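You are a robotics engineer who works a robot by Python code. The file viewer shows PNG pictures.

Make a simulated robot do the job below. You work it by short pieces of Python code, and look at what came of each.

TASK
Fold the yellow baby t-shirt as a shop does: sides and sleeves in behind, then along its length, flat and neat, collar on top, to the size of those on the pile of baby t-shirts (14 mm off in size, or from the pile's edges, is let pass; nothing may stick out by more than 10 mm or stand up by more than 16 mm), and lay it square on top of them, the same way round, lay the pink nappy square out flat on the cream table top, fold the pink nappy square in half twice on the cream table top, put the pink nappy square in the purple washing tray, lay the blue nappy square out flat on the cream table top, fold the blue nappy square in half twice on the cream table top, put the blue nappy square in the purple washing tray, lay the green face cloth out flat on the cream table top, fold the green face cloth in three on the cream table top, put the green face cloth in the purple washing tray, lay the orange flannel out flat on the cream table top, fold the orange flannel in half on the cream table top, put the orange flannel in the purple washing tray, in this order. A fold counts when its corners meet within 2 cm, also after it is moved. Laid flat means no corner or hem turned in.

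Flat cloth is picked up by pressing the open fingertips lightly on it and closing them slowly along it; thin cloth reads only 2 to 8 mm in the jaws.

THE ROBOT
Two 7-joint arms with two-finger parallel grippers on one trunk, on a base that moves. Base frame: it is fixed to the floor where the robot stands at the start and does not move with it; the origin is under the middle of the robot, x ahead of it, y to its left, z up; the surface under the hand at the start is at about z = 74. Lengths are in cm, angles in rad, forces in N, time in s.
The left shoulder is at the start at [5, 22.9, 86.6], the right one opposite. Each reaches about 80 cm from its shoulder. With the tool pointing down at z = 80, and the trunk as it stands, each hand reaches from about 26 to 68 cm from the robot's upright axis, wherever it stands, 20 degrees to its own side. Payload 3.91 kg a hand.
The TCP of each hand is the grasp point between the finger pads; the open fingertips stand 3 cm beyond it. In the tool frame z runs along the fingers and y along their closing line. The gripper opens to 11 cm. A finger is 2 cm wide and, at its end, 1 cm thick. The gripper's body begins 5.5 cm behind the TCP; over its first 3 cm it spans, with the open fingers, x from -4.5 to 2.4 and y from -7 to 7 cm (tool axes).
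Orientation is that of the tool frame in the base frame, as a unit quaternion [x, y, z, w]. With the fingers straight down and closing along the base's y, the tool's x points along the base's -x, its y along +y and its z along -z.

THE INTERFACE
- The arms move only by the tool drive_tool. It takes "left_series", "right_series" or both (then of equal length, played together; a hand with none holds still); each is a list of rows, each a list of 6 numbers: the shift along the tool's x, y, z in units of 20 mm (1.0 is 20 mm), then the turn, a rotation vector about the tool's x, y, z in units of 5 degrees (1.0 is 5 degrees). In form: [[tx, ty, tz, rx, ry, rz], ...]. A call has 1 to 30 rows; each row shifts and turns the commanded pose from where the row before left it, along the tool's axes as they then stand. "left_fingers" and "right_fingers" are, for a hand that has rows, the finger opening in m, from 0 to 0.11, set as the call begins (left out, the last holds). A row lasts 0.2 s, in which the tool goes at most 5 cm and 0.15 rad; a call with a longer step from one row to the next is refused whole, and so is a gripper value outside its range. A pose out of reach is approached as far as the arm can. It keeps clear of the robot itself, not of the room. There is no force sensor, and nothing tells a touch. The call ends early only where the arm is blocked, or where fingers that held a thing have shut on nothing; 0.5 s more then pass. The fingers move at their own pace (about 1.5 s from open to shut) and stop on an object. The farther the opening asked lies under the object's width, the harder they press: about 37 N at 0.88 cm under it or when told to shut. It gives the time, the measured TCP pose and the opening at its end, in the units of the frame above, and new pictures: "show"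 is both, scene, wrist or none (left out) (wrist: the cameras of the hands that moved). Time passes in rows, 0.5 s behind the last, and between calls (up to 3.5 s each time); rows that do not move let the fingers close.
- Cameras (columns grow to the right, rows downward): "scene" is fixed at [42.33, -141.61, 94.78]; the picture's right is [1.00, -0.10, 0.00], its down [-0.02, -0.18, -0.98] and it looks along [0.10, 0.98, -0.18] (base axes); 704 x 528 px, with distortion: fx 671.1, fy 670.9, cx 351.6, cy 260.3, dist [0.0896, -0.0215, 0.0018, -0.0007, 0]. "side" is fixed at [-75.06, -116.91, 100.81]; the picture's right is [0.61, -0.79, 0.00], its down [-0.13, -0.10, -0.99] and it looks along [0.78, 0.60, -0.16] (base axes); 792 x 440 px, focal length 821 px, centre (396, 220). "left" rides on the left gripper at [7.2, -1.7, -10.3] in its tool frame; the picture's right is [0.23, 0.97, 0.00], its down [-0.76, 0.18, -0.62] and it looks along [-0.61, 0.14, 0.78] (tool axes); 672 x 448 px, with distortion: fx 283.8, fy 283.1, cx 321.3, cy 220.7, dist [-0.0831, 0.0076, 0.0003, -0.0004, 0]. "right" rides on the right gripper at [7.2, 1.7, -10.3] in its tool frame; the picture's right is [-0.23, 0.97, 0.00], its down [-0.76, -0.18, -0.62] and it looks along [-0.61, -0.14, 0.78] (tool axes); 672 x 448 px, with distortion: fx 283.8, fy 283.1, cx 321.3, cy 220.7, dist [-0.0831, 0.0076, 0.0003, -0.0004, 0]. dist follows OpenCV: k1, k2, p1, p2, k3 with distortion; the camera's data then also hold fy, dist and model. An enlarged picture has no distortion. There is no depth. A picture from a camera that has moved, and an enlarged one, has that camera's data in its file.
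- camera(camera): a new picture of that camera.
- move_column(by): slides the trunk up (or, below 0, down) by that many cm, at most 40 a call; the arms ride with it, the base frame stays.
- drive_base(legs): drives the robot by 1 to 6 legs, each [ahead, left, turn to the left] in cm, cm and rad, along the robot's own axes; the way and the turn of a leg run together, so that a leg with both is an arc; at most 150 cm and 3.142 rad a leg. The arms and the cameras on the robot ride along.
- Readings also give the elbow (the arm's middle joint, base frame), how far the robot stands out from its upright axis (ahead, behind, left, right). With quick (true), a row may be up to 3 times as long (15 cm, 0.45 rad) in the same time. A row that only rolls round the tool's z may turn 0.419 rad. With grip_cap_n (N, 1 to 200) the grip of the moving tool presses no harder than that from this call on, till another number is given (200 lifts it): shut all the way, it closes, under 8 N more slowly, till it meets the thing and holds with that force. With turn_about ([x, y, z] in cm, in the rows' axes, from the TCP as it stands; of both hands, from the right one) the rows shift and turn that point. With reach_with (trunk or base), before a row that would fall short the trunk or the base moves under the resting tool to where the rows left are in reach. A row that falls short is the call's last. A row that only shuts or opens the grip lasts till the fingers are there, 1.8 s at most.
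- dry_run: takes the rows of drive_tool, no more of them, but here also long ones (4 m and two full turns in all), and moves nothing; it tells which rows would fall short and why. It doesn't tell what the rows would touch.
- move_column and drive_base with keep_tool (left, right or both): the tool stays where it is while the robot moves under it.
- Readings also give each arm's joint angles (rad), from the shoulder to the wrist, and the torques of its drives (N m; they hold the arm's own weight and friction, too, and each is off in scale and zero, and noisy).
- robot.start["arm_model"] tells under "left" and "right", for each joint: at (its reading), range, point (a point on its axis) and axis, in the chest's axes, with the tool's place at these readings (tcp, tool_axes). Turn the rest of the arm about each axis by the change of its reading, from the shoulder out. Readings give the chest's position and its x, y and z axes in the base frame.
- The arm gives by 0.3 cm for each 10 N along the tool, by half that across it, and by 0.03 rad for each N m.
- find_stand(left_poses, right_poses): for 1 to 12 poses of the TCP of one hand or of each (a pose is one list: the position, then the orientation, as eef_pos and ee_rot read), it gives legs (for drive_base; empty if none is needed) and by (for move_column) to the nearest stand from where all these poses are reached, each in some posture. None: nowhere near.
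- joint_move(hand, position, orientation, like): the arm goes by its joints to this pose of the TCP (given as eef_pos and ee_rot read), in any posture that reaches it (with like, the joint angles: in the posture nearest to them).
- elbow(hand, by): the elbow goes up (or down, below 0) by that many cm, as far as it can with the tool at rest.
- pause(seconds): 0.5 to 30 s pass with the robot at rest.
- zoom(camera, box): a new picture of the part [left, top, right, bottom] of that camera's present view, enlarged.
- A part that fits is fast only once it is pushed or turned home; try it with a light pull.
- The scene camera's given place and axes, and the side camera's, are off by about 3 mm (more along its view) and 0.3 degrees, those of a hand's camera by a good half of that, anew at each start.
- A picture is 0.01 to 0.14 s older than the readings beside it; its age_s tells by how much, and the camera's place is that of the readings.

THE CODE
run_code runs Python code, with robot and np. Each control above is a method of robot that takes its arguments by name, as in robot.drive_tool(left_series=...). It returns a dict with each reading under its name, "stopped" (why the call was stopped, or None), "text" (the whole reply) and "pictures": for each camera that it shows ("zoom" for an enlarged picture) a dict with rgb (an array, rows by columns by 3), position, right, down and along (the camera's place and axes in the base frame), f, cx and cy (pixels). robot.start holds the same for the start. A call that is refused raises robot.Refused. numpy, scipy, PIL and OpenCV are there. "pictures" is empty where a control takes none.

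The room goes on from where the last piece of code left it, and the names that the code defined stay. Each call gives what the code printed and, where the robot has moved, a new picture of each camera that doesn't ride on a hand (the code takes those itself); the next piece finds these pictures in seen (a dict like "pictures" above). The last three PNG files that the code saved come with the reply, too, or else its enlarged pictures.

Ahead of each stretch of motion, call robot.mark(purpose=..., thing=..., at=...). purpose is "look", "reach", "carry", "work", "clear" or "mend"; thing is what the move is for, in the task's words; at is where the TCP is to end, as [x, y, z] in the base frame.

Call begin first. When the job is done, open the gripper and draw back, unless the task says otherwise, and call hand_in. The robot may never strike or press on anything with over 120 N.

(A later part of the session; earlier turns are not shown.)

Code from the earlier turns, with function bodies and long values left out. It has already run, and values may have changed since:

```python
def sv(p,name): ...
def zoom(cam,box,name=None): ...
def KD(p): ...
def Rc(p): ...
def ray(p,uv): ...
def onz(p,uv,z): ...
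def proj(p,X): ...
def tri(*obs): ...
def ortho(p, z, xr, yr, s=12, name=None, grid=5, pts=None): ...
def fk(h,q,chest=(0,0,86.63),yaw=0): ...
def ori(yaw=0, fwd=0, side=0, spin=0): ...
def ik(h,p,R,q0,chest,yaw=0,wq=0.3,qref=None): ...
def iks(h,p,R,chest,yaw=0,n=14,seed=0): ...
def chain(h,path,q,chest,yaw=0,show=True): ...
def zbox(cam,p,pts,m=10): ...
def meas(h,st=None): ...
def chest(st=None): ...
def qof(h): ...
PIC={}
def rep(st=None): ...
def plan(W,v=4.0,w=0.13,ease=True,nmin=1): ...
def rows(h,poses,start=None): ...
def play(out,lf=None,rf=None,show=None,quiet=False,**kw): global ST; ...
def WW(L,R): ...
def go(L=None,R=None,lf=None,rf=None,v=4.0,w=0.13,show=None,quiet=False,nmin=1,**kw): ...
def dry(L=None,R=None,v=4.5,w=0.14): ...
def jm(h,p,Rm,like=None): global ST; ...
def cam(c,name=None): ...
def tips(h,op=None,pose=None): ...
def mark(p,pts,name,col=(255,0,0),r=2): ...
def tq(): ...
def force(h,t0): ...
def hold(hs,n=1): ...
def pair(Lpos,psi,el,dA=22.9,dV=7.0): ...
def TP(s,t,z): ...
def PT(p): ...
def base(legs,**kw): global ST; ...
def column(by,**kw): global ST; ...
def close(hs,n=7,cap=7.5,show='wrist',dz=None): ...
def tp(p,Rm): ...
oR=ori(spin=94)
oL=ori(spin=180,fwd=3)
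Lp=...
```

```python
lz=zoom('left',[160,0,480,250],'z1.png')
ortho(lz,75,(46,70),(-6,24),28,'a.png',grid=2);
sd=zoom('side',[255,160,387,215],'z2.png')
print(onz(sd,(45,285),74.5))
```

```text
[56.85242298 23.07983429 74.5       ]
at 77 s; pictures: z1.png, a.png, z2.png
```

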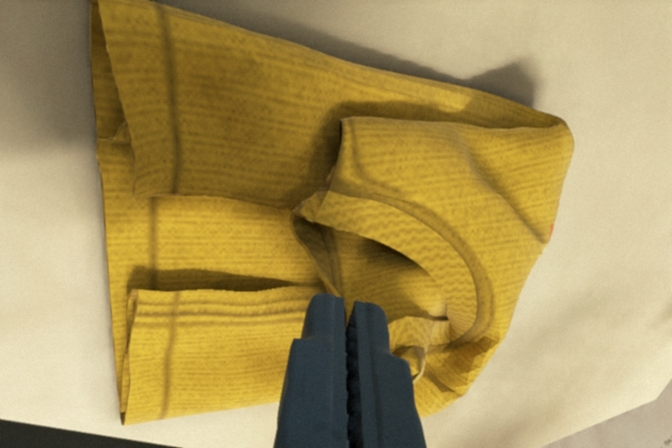

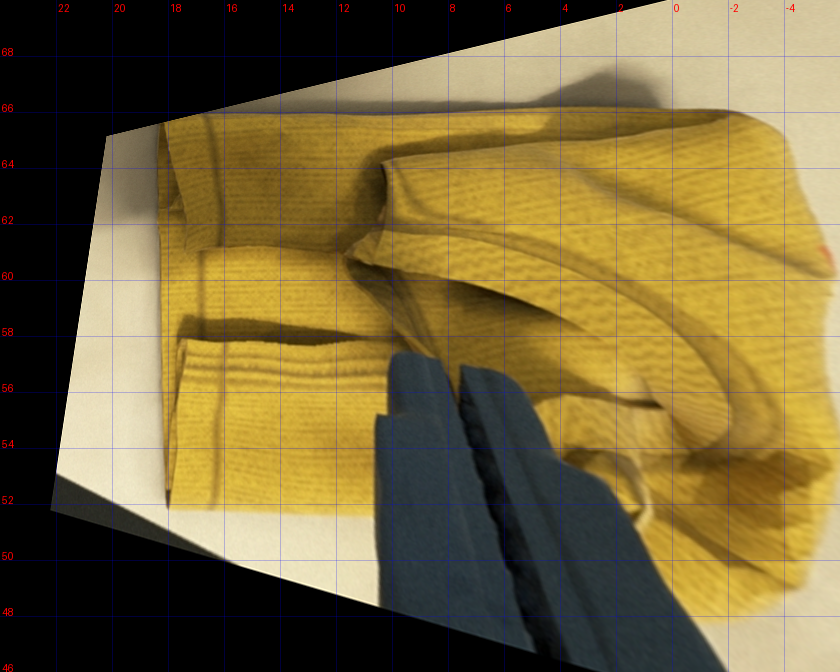

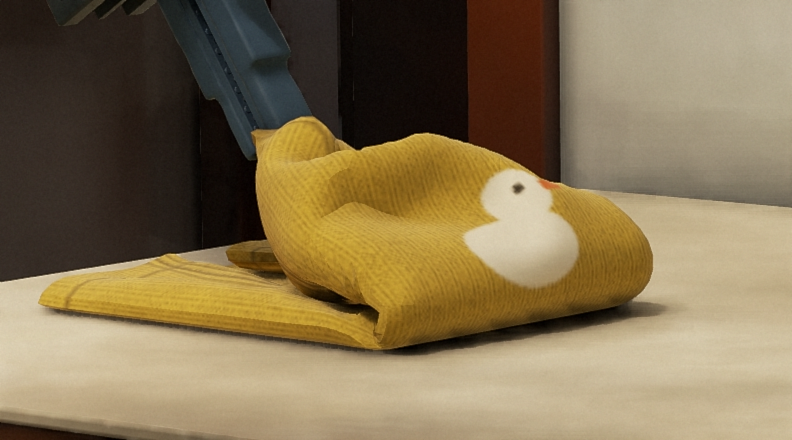

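```python
go([tp((59.4,13.2,83.3),ori(spin=180,fwd=3,side=-38))],v=1.2,show='wrist')
sd=zoom('side',[255,150,387,215],'z2.png');lz=zoom('left',[160,0,480,250],'z1.png');zoom('scene',[290,170,420,262],'z3.png');
```

```text
left [59.3  15.09 85.71] d [0.06 0.05 0.05] 0.2deg open 0.17 q [ 1.55  0.85 -1.73  1.58 -1.04  0.96  0.53] elb [ 35.  45. 106.]
right [ 46.99 -36.97  86.01] d [-0.01  0.03  0.01] 0.3deg open 11.0 q [ 1.25  1.36 -1.27  1.99 -1.64  1.58  0.79] elb [ 21. -53. 105.]
t 77.9 chest [8.14, 0.0, 106.71] stopped None
at 78 s; pictures: scene, side, z2.png, z1.png, z3.png
```

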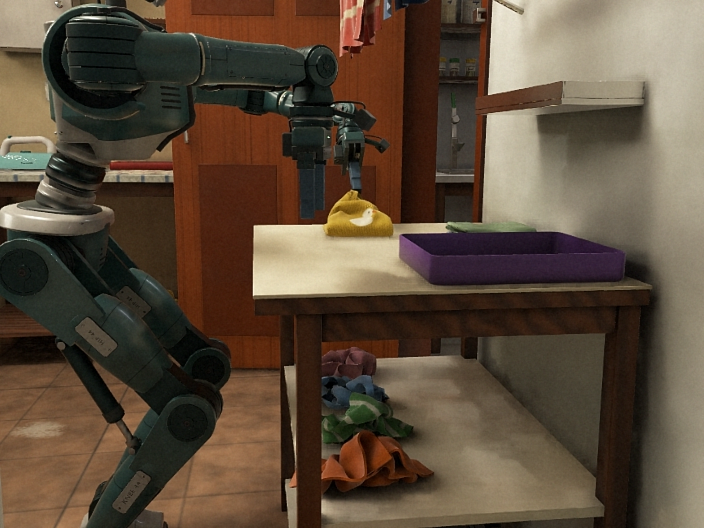

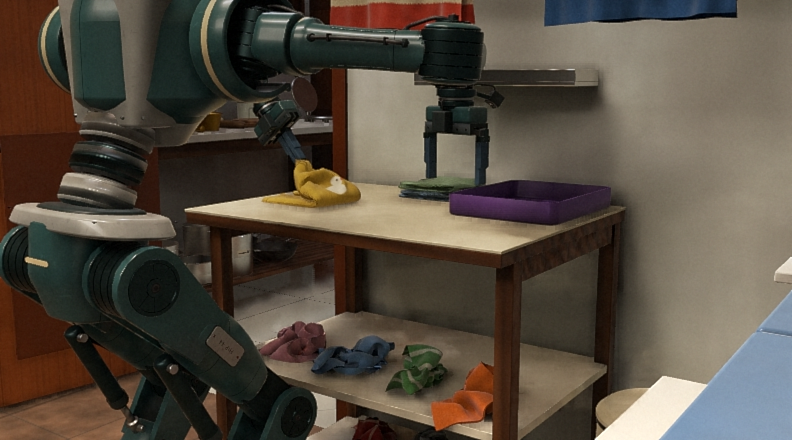

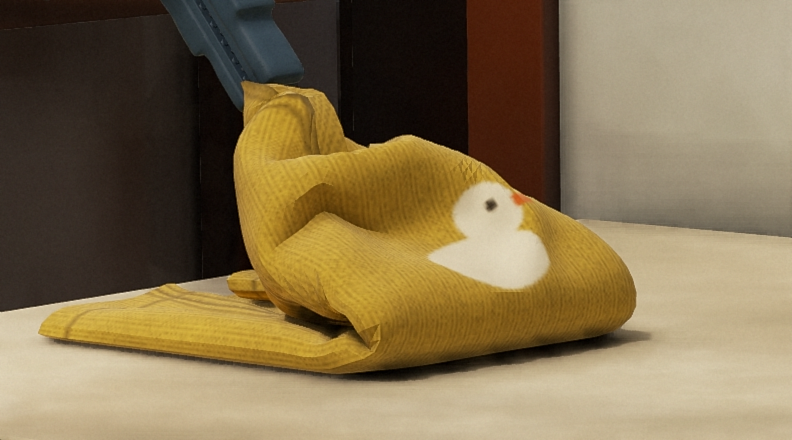

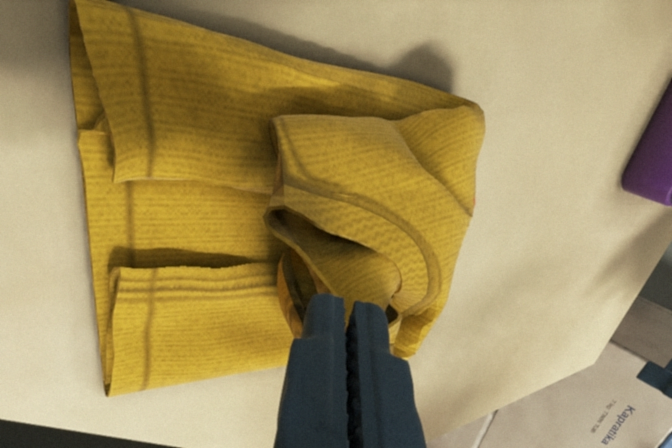

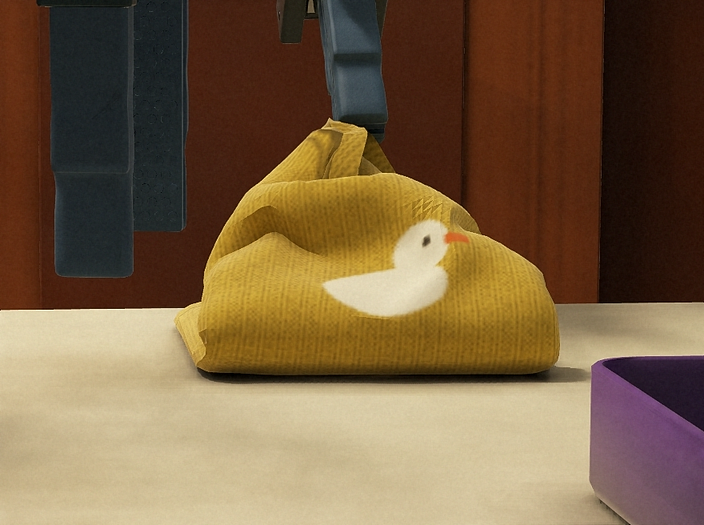

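```python
go([tp((60.2,15.8,80.5),ori(spin=180,fwd=3,side=-45)),tp((60.0,17.0,77.6),ori(spin=180,fwd=3,side=-48))],v=1.2,show='wrist')
sd=zoom('side',[250,160,382,215],'z2.png');lz=zoom('left',[160,0,520,270],'z1.png');zoom('scene',[290,180,420,262],'z3.png');
```

```text
left [59.9  19.24 79.57] d [ 0.06  0.01 -0.03] 0.2deg open 0.17 q [ 1.3   0.9  -1.61  1.41 -0.84  0.94  0.14] elb [ 33.  46. 101.]
right [ 46.99 -36.97  86.01] d [-0.01  0.03  0.01] 0.3deg open 11.0 q [ 1.25  1.36 -1.27  1.99 -1.64  1.58  0.79] elb [ 21. -53. 105.]
t 80.0 chest [8.14, 0.0, 106.71] stopped None
at 80 s; pictures: scene, side, z2.png, z1.png, z3.png
```

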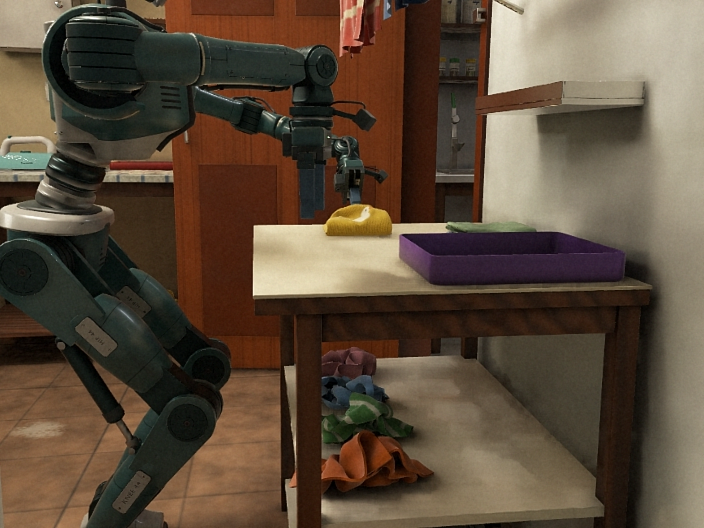

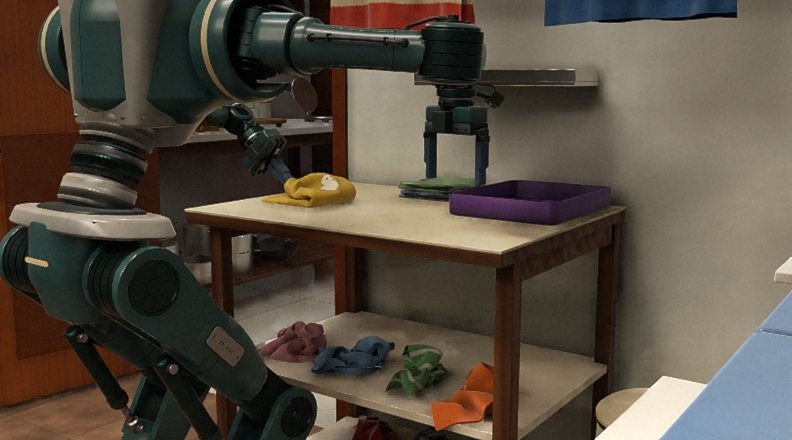

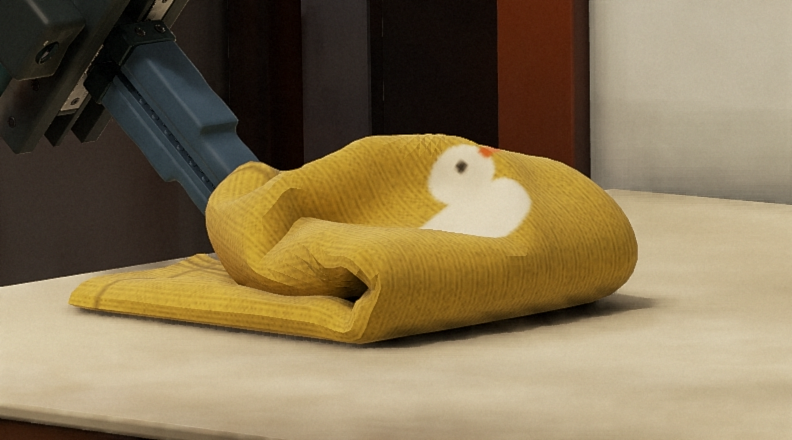

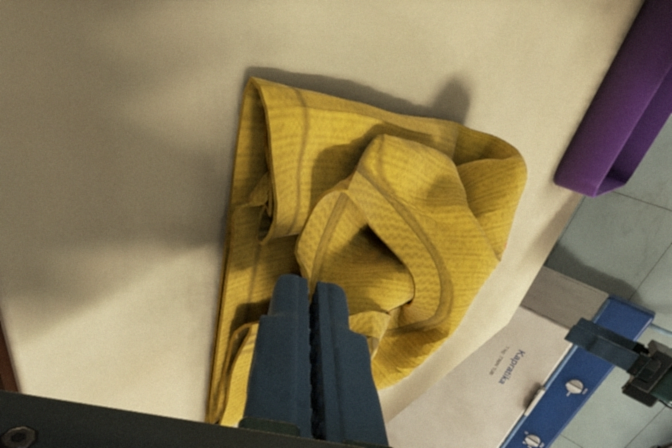

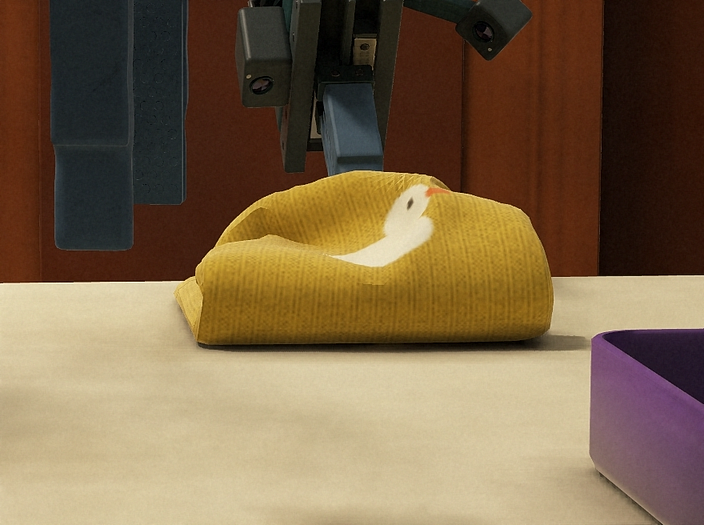

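```python
robot.mark(purpose='mend',thing='yellow baby t-shirt',at=[59,6,92])
oL=ori(spin=180,fwd=3,side=-48)
go([tp((59.6,14.5,83),oL),tp((59.2,9,88.5),oL),tp((59.1,3,91),oL)],v=1.8,show='wrist')
sd=zoom('side',[250,120,400,215],'z2.png');lz=zoom('left',[120,0,480,270],'z1.png');zoom('scene',[280,140,430,262],'z3.png');
```

```text
left [58.91  5.19 92.95] d [-0.03 -0.04 -0.05] 0.1deg open 0.17 q [ 1.61  0.71 -1.66  1.62 -0.96  0.85  0.69] elb [ 38.  42. 108.]
right [ 46.99 -36.97  86.01] d [-0.01  0.03  0.01] 0.3deg open 11.0 q [ 1.25  1.36 -1.27  1.99 -1.64  1.58  0.79] elb [ 21. -53. 105.]
t 83.3 chest [8.14, 0.0, 106.74] stopped None
at 84 s; pictures: scene, side, z2.png, z1.png, z3.png
```

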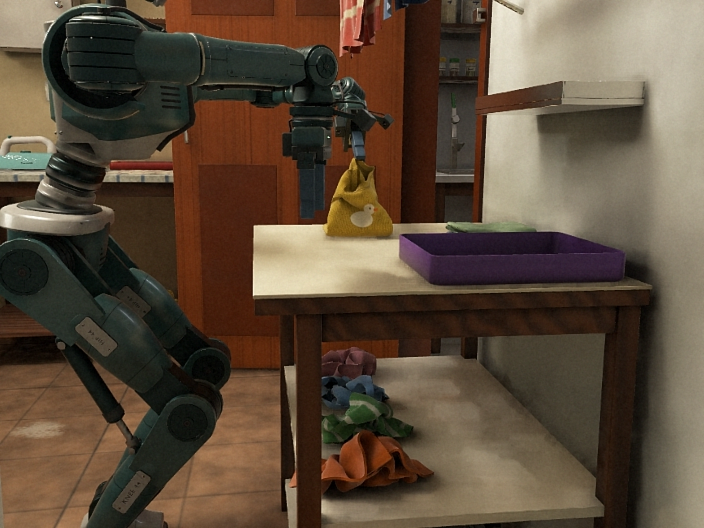

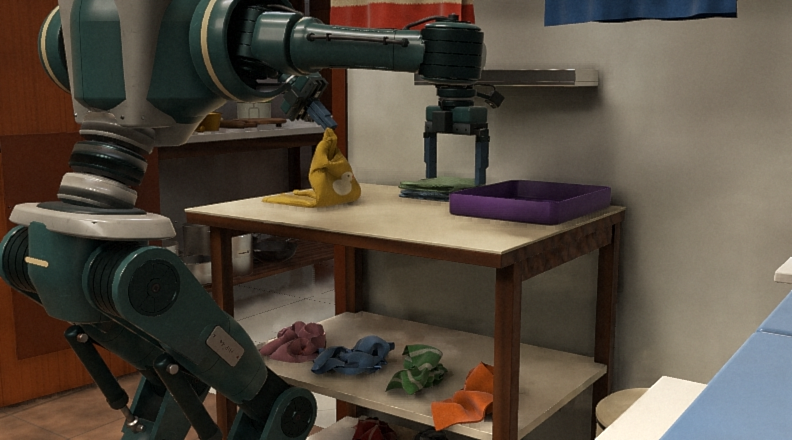

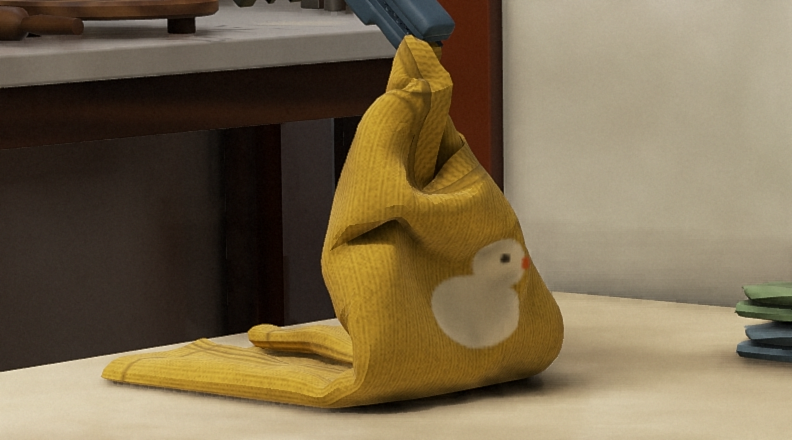

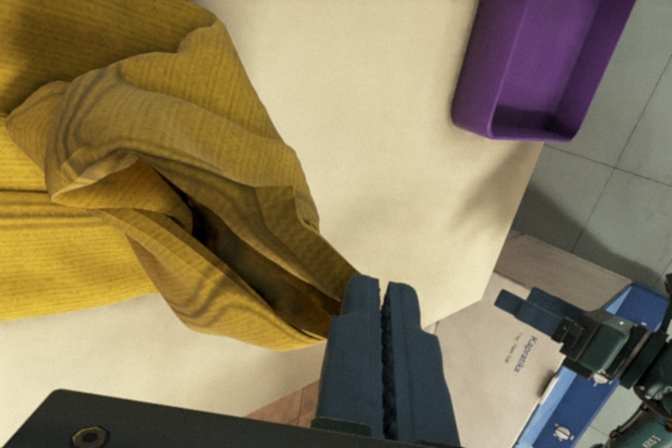

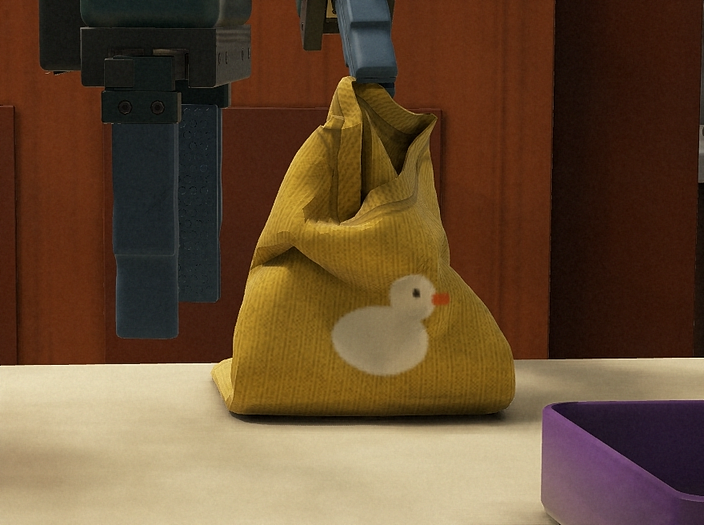

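```python
Lp=[tp((59.1,y,z),ori(spin=180,fwd=3,side=s)) for y,z,s in ((-4,89.8,-44),(-10.3,85,-24),(-14,79.5,-5),(-15.2,75.3,0))]
dry(Lp)
robot.mark(purpose='mend',thing='yellow baby t-shirt',at=[59,-15,78])
go(Lp,v=[2,2,1.8,1.2],show='wrist')
sd=zoom('side',[250,150,425,225],'z2.png');ortho(PIC['left'],75,(46,70),(-22,8),28,'a.png',grid=2);zoom('scene',[290,180,420,262],'z3.png');
```

```text
9 rows: every row is in reach
left [ 58.93 -15.21  78.28] d [-0.01 -0.01 -0.02] 0.1deg open 0.17 q [ 1.44 -0.42 -1.78  0.58 -1.56  1.35  1.01] elb [ 40.   9. 103.]
right [ 46.98 -36.98  86.01] d [-0.02  0.02  0.01] 0.3deg open 11.0 q [ 1.25  1.36 -1.27  1.99 -1.64  1.58  0.79] elb [ 21. -53. 105.]
t 87.4 chest [8.14, 0.0, 106.76] stopped None
at 87 s; pictures: scene, side, z2.png, a.png, z3.png
```

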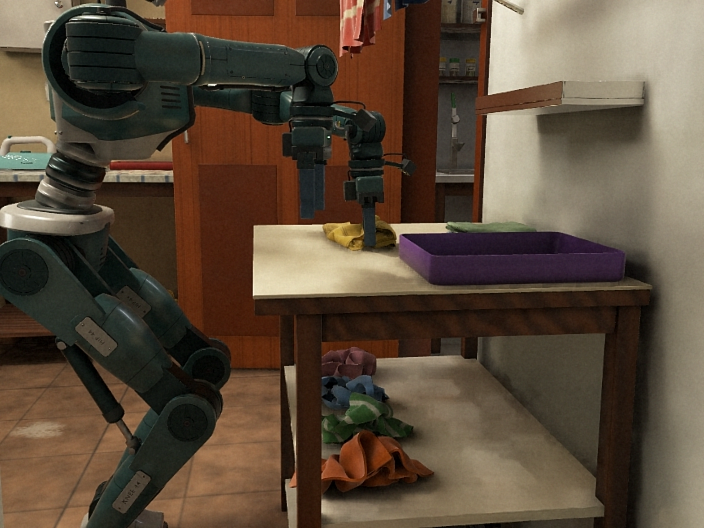

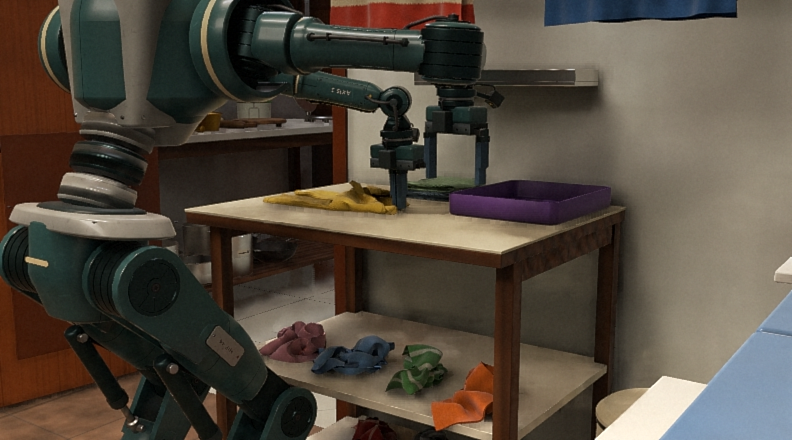

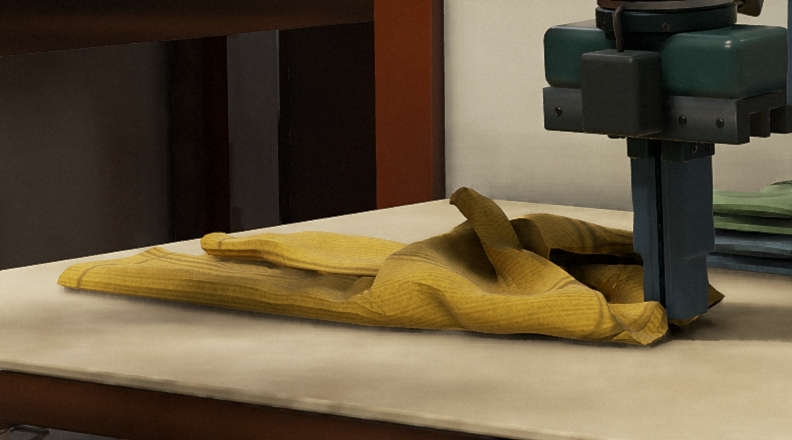

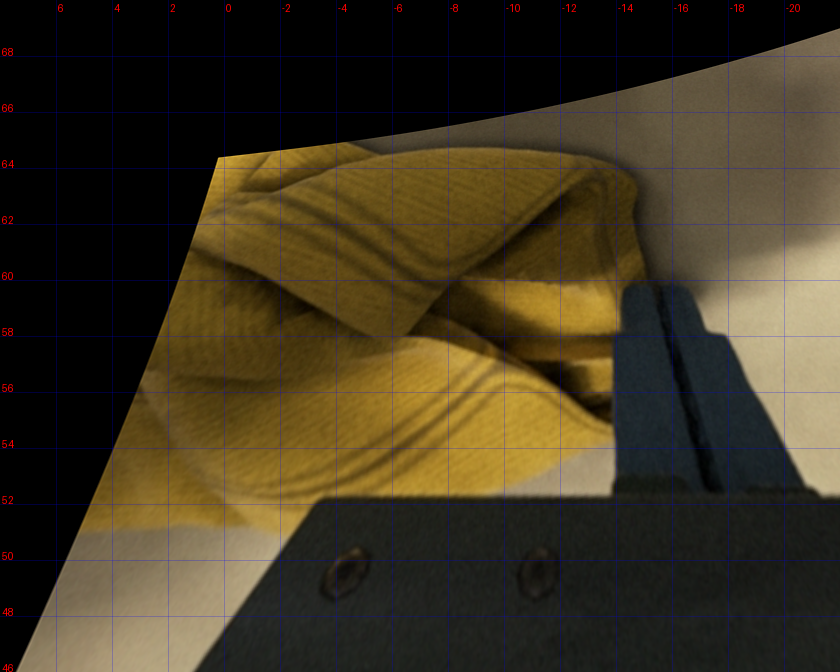

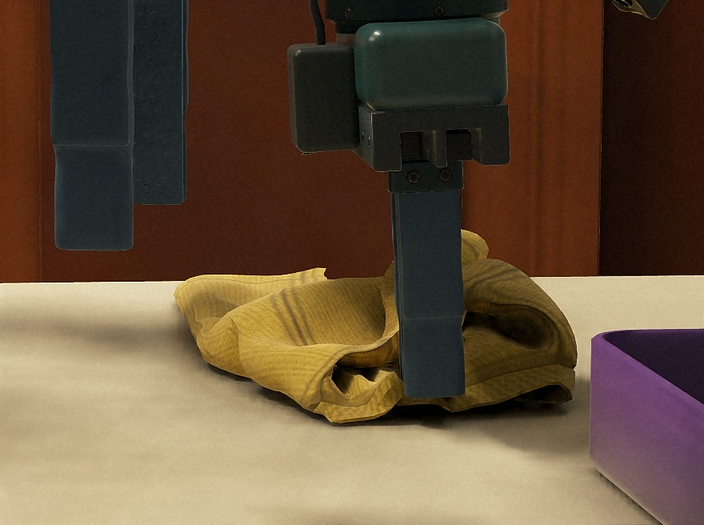

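```python
robot.mark(purpose='mend',thing='yellow baby t-shirt',at=[58,-6,86])
play(hold(['left'],2),lf=3,quiet=True)
go([((59,-15,82),ori(spin=180,fwd=3)),((59.5,-5,86),ori(spin=180,fwd=15))],lf=8,v=[2,3],show='wrist')
lz=zoom('left',zbox('left',PIC['left'],[[48,-18,75],[68,-18,75],[48,8,75],[68,8,75]],5),'z1.png')
ortho(lz,75.5,(46,70),(-20,10),28,'a.png',grid=2);zoom('scene',[290,190,420,262],'z3.png');
```

```text
left [59.46 -4.96 86.04] d [-0.04  0.04  0.04] 0.2deg open 8.04 q [ 1.68  0.06 -1.8   1.36 -1.68  1.31  1.34] elb [ 44.  23. 110.]
right [ 46.98 -36.98  86.  ] d [-0.02  0.02  0.  ] 0.3deg open 11.0 q [ 1.25  1.36 -1.27  1.99 -1.64  1.58  0.79] elb [ 21. -53. 105.]
t 90.3 chest [8.14, 0.0, 106.76] stopped None
at 90 s; pictures: scene, side, z1.png, a.png, z3.png
```

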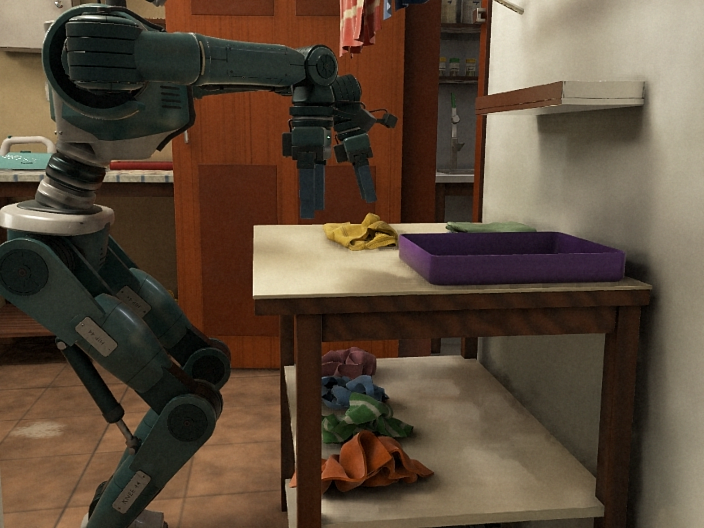

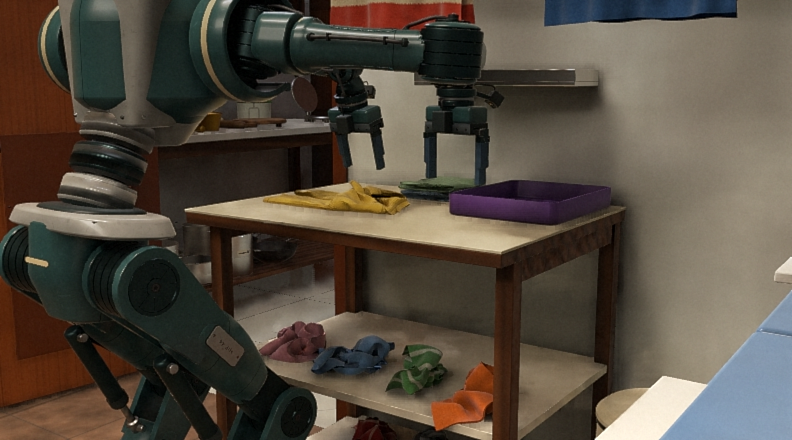

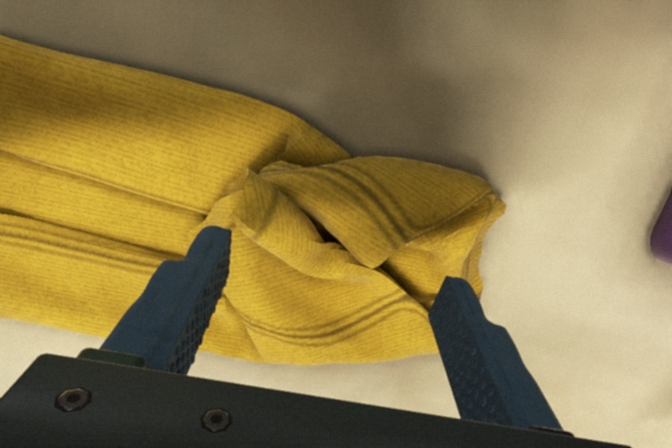

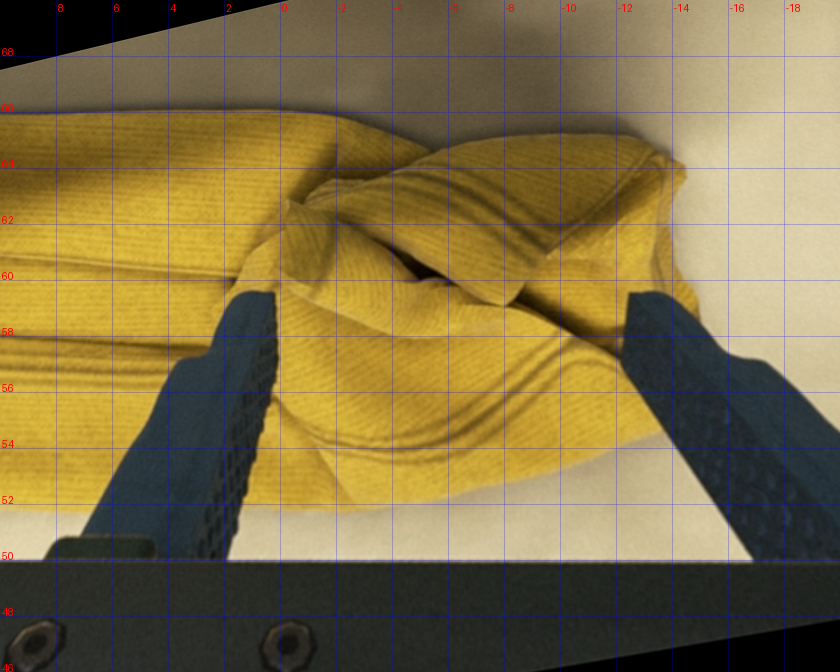

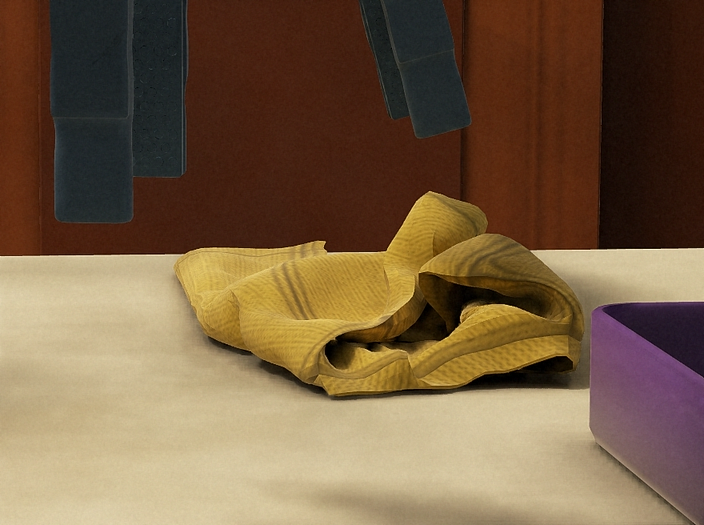

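```python
sd=zoom('side',[300,165,432,225],'z1.png');sc=zoom('scene',[305,190,422,262],'z2.png');lz=zoom('left',[230,90,390,210],'z3.png')
```

```text
at 90 s; pictures: z1.png, z2.png, z3.png
```

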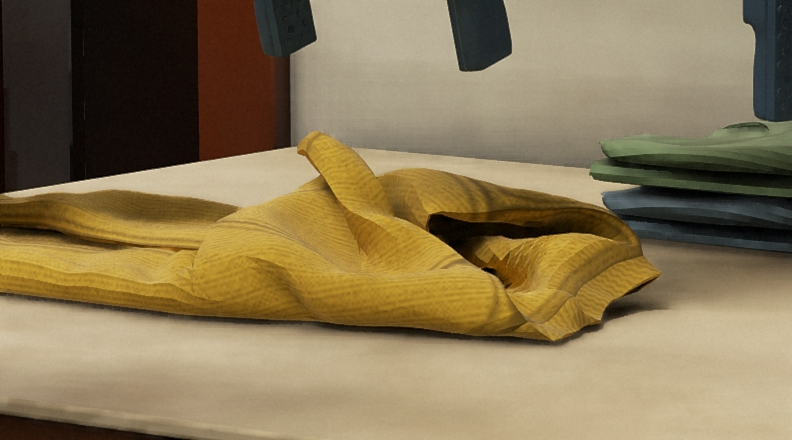

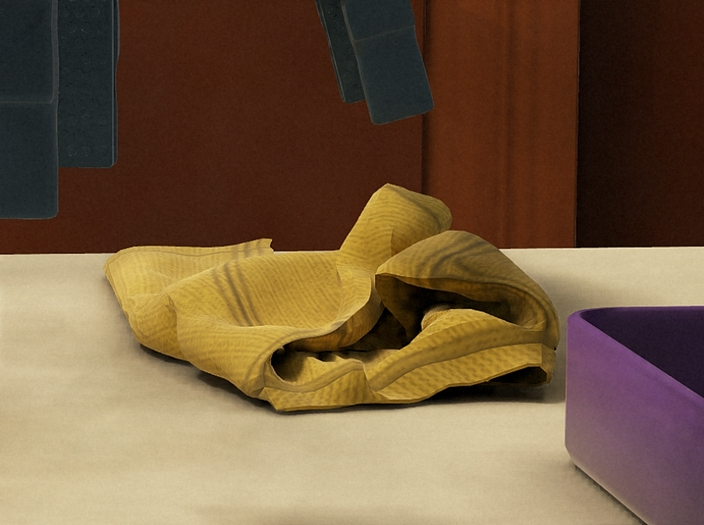

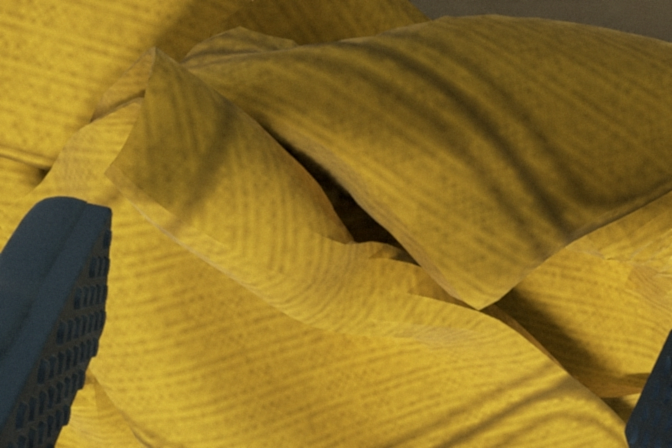

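```python
print('tip',tri((sd,(312,133)),(sc,(387,185)),(lz,(110,175))),tri((sc,(387,185)),(lz,(110,175))))
print('tip2',tri((sc,(450,212)),(lz,(157,50))))
print('root',tri((sd,(362,250)),(sc,(340,262)),(lz,(330,330))))
print('far sleeve corner',tri((sd,(428,220)),(sc,(378,272)),(lz,(480,308))))
print('collar tips',tri((sd,(557,342)),(sc,(278,410))),tri((sd,(660,275)),(sc,(553,352))))
```

```text
tip (array([60.61, -0.64, 79.73]), [0.49, 0.65, 0.39]) (array([60.46, -0.27, 79.35]), [0.4, 0.4])
tip2 (array([62.61, -0.68, 78.46]), [0.35, 0.35])
root (array([58.18, -5.01, 76.81]), [0.6, 0.58, 0.27])
far sleeve corner (array([59.2 , -7.64, 77.38]), [0.17, 0.36, 0.29])
collar tips (array([ 54.56, -17.09,  74.44]), [0.23, 0.23]) (array([ 63.66, -14.66,  75.61]), [0.06, 0.06])
at 90 s; pictures: none, as the robot has not moved
```

```python
robot.mark(purpose='mend',thing='yellow baby t-shirt',at=[61,0,80.5])
oL=ori(spin=180,side=-25,yaw=-20)
go([tp((61.3,0.5,81.5),oL),tp((60.6,-1.6,77.9),oL)],lf=4.4,v=[2,1],show='wrist')
sd=zoom('side',[300,155,432,225],'z1.png');lz=zoom('left',[230,90,420,240],'z3.png')
```

```text
left [60.99 -0.43 80.63] d [-0.04 -0.02  0.01] 0.2deg open 4.34 q [ 1.4   0.25 -1.59  1.12 -1.3   1.25  0.44] elb [ 43.  29. 102.]
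right [ 46.99 -36.97  86.01] d [-0.01  0.03  0.01] 0.3deg open 11.0 q [ 1.25  1.36 -1.27  1.99 -1.64  1.58  0.79] elb [ 21. -53. 105.]
t 93.1 chest [8.14, 0.0, 106.76] stopped None
at 93 s; pictures: scene, side, z1.png, z3.png
```

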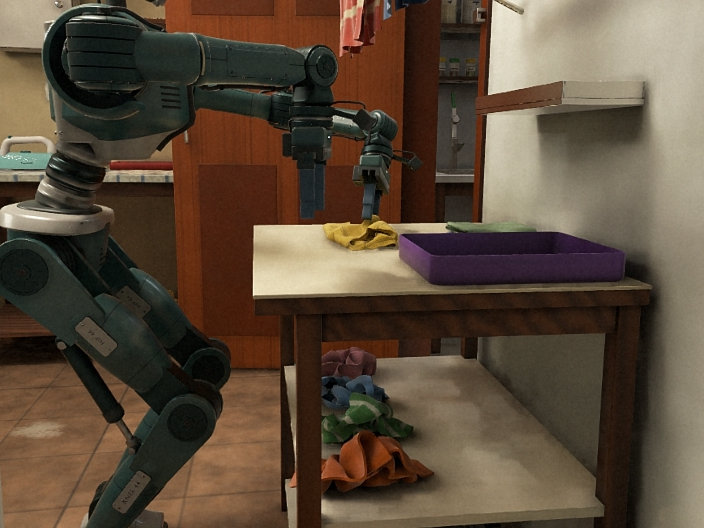

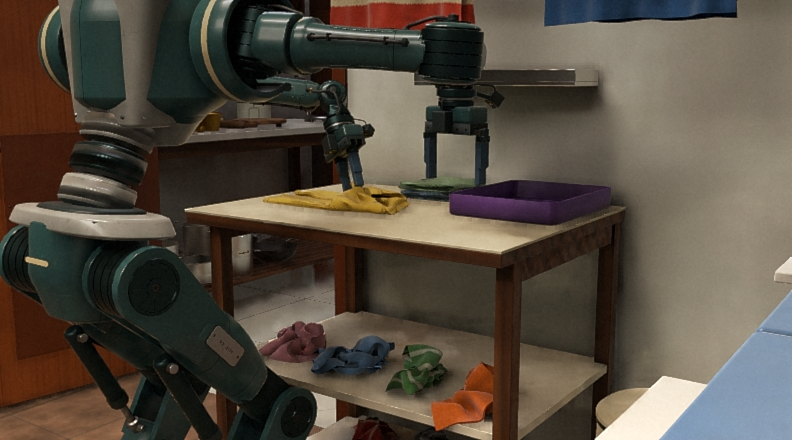

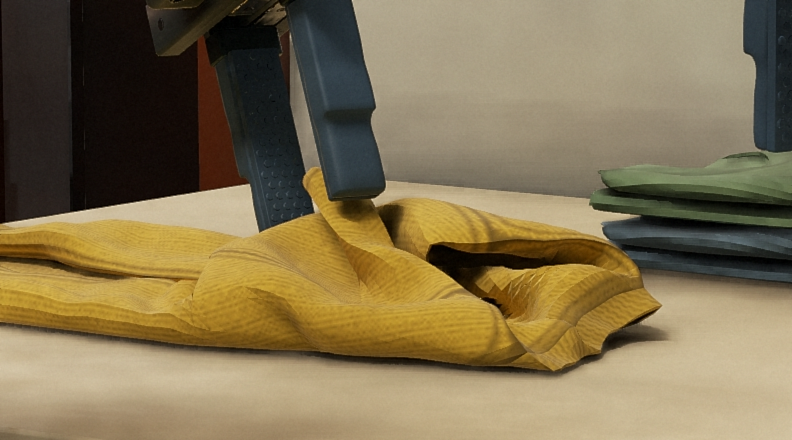

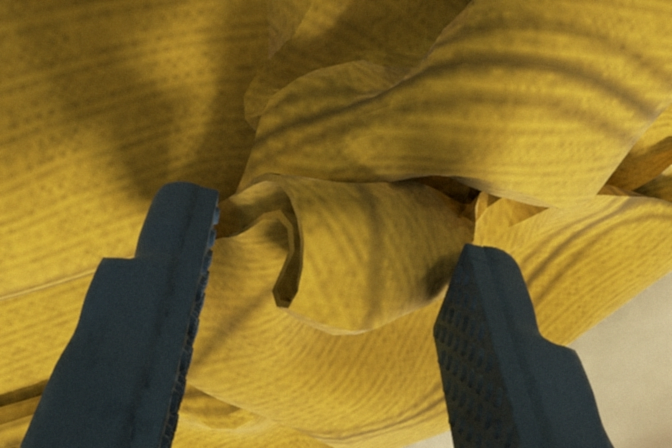

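```python
close(['left'],n=6,dz={'left':-0.4},show=None)
Lp=[tp((58,-3.5,82.5),ori(spin=180,side=-12,yaw=-40)),tp((50,-6.5,83.5),ori(spin=115)),tp((43,-8.3,80.5),ori(spin=100)),tp((40.5,-8.8,78),ori(spin=95))]
dry(Lp)
robot.mark(purpose='mend',thing='yellow baby t-shirt',at=[40.5,-8.8,81])
go(Lp,v=2,show='wrist',grip_cap_n=20)
sd=zoom('side',[270,155,432,235],'z1.png');sc=zoom('scene',[260,190,422,262],'z2.png');sv(PIC['left'],'l.png')
```

```text
left [61.01 -0.43 80.25] d [-0.02 -0.02  0.03] 0.1deg open 1.93 q [ 1.4   0.25 -1.59  1.12 -1.3   1.24  0.44] elb [ 43.  29. 102.]
right [ 46.98 -36.97  86.01] d [-0.02  0.03  0.01] 0.3deg open 11.0 q [ 1.25  1.36 -1.27  1.99 -1.64  1.58  0.79] elb [ 21. -53. 105.]
t 94.8 chest [8.14, 0.0, 106.76] stopped None
11 rows: every row is in reach
left [40.49 -8.76 81.  ] d [-0.01  0.04  0.  ] 0.2deg open 0.62 q [ 1.58 -0.02 -1.79  1.74 -1.59  1.35  0.28] elb [ 44.  20. 107.]
right [ 46.99 -36.97  86.01] d [-0.01  0.03  0.01] 0.3deg open 11.0 q [ 1.26  1.36 -1.27  1.99 -1.63  1.59  0.79] elb [ 21. -53. 105.]
t 98.3 chest [8.16, -0.02, 106.57] stopped None
at 99 s; pictures: scene, side, z1.png, z2.png, l.png
```

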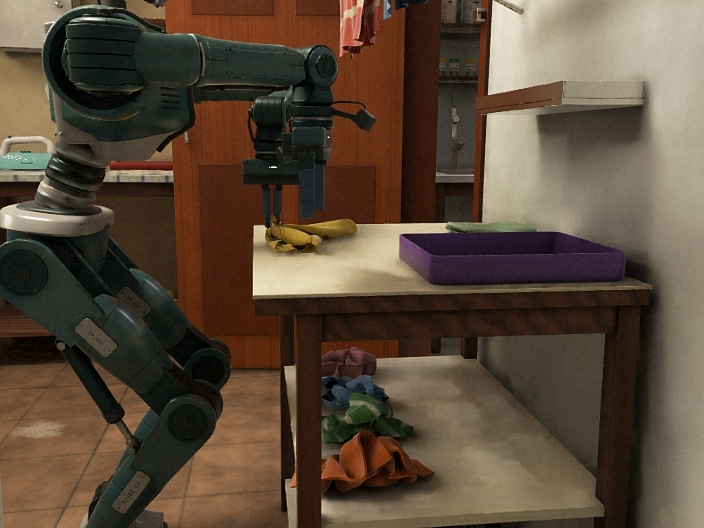

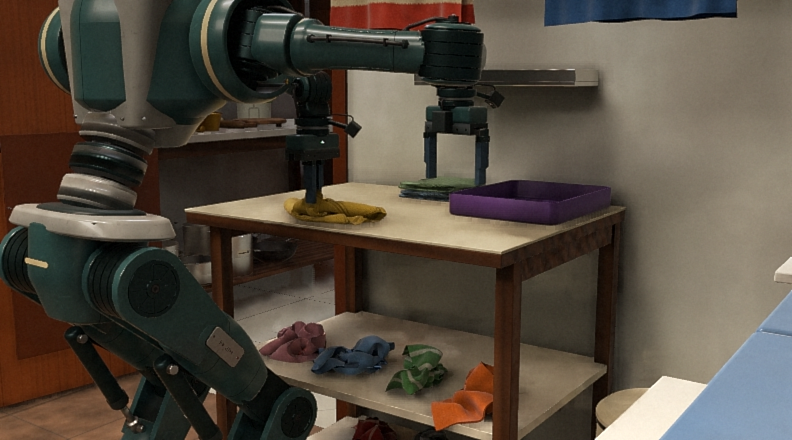

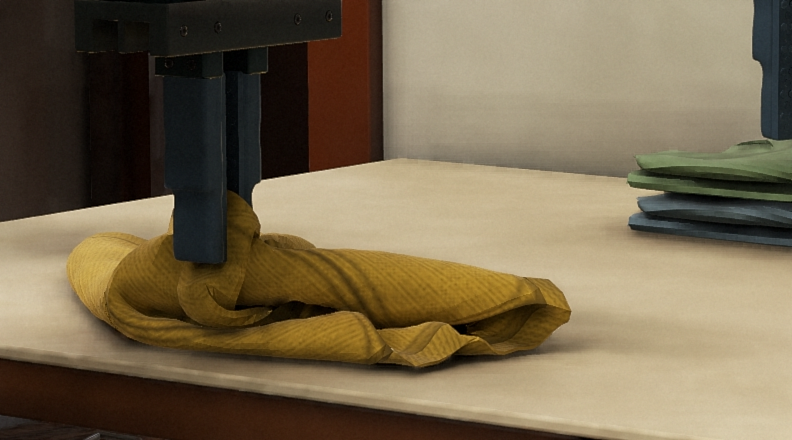

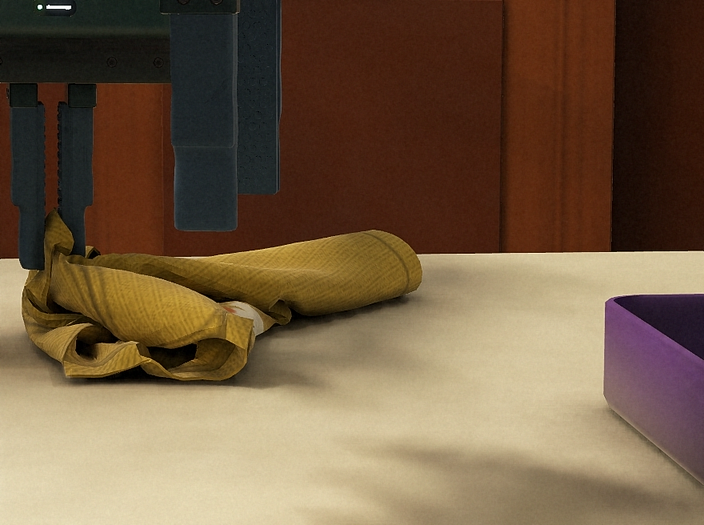

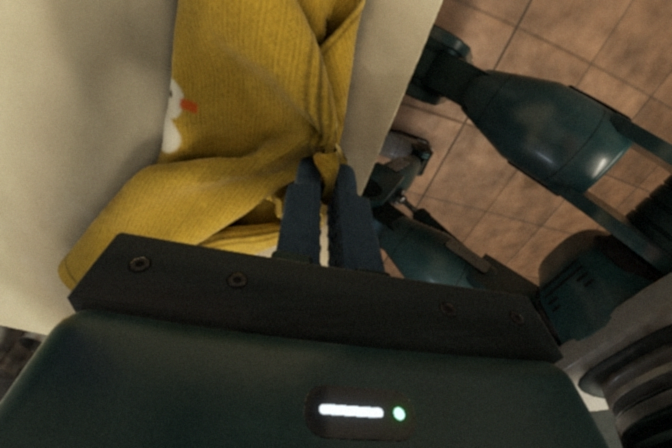

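```python
robot.mark(purpose='mend',thing='yellow baby t-shirt',at=[44,-2,98])
play(hold(['left'],2),lf=4,quiet=True)
go([((41,-8.5,86),ori(spin=100)),((44,-1,97),ori(spin=165,fwd=28))],lf=11,v=[2,3.5],show='wrist')
sv(PIC['left'],'l.png')
lz=zoom('left',zbox('left',PIC['left'],[[35,-22,75],[62,-22,75],[35,20,75],[62,20,75]],5))
ortho(lz,76,(33,64),(-24,20),22,'a.png',grid=2);sd=zoom('side',[260,165,400,235],'z1.png')
```

```text
left [43.94 -0.94 97.03] d [-0.06  0.06  0.03] 0.3deg open 10.95 q [ 1.95  0.24 -1.62  2.13 -1.7   1.56  1.64] elb [ 42.  28. 118.]
right [ 46.99 -36.96  86.01] d [-0.01  0.04  0.01] 0.3deg open 11.0 q [ 1.26  1.36 -1.27  1.99 -1.63  1.59  0.79] elb [ 21. -53. 105.]
t 103.5 chest [8.16, -0.01, 106.57] stopped None
at 103 s; pictures: scene, side, l.png, a.png, z1.png
```

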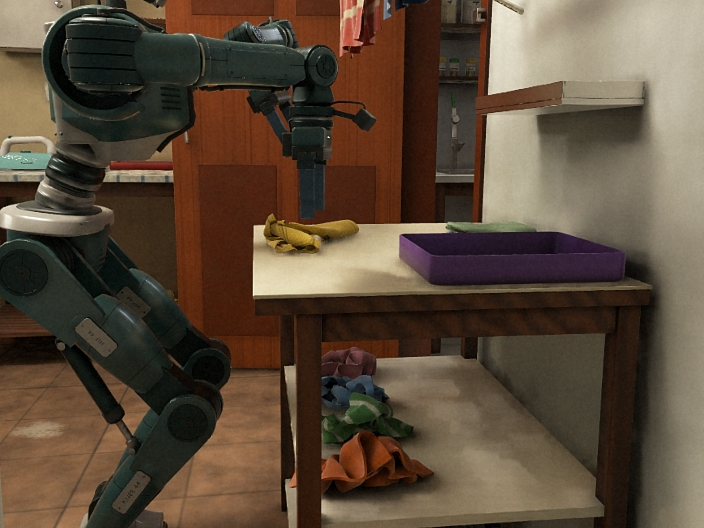

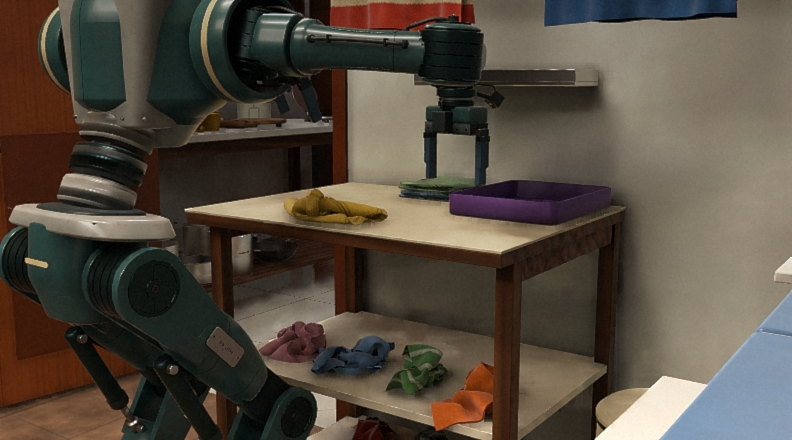

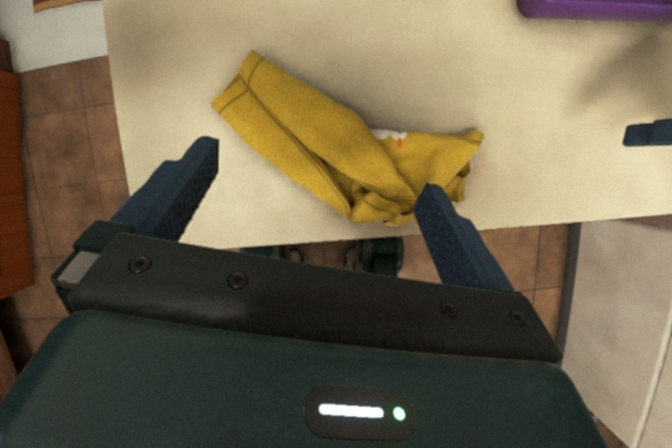

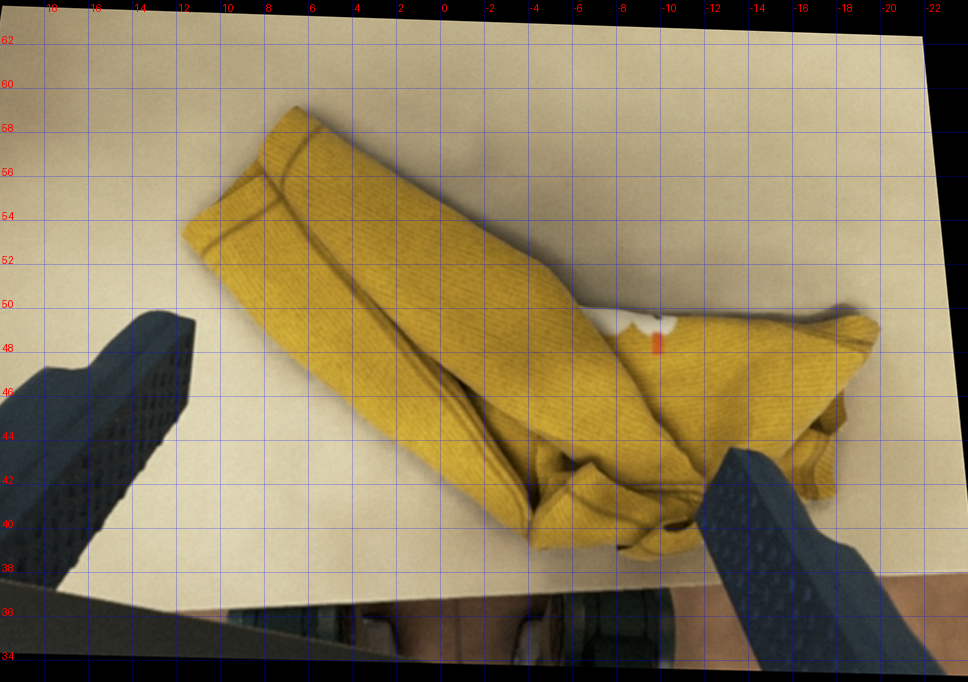

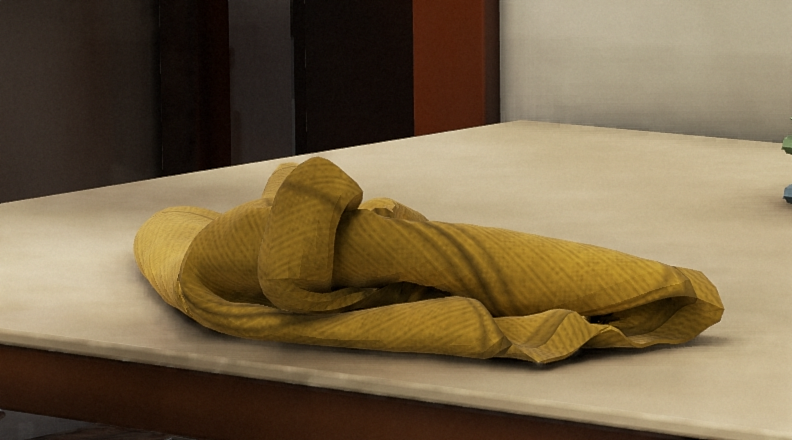

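```python
oL=ori(yaw=-43,fwd=45,spin=-90)
Lp=[((48,7,89),ori(yaw=-20,fwd=36,spin=220)),tp((53.2,9.2,80.5),oL)]
dry(Lp)
robot.mark(purpose='mend',thing='yellow baby t-shirt',at=[54,8.5,79])
go(Lp,lf=3.5,show='wrist')
sv(PIC['left'],'l.png');lz=zoom('left',[200,40,440,240],'z1.png');sc=zoom('scene',[260,190,390,262],'z2.png')
```

```text
11 rows: every row is in reach
left [51.63 10.64 82.64] d [-0.02 -0.01  0.02] 0.2deg open 5.01 q [ 1.35  0.98 -1.73  2.22 -2.43  0.75  2.39] elb [ 32.  47. 102.]
right [ 46.99 -36.98  86.  ] d [-0.01  0.02  0.  ] 0.3deg open 11.0 q [ 1.25  1.36 -1.27  1.99 -1.64  1.58  0.79] elb [ 21. -53. 105.]
t 106.4 chest [8.18, -0.01, 106.67] stopped None
at 107 s; pictures: scene, side, l.png, z1.png, z2.png
```

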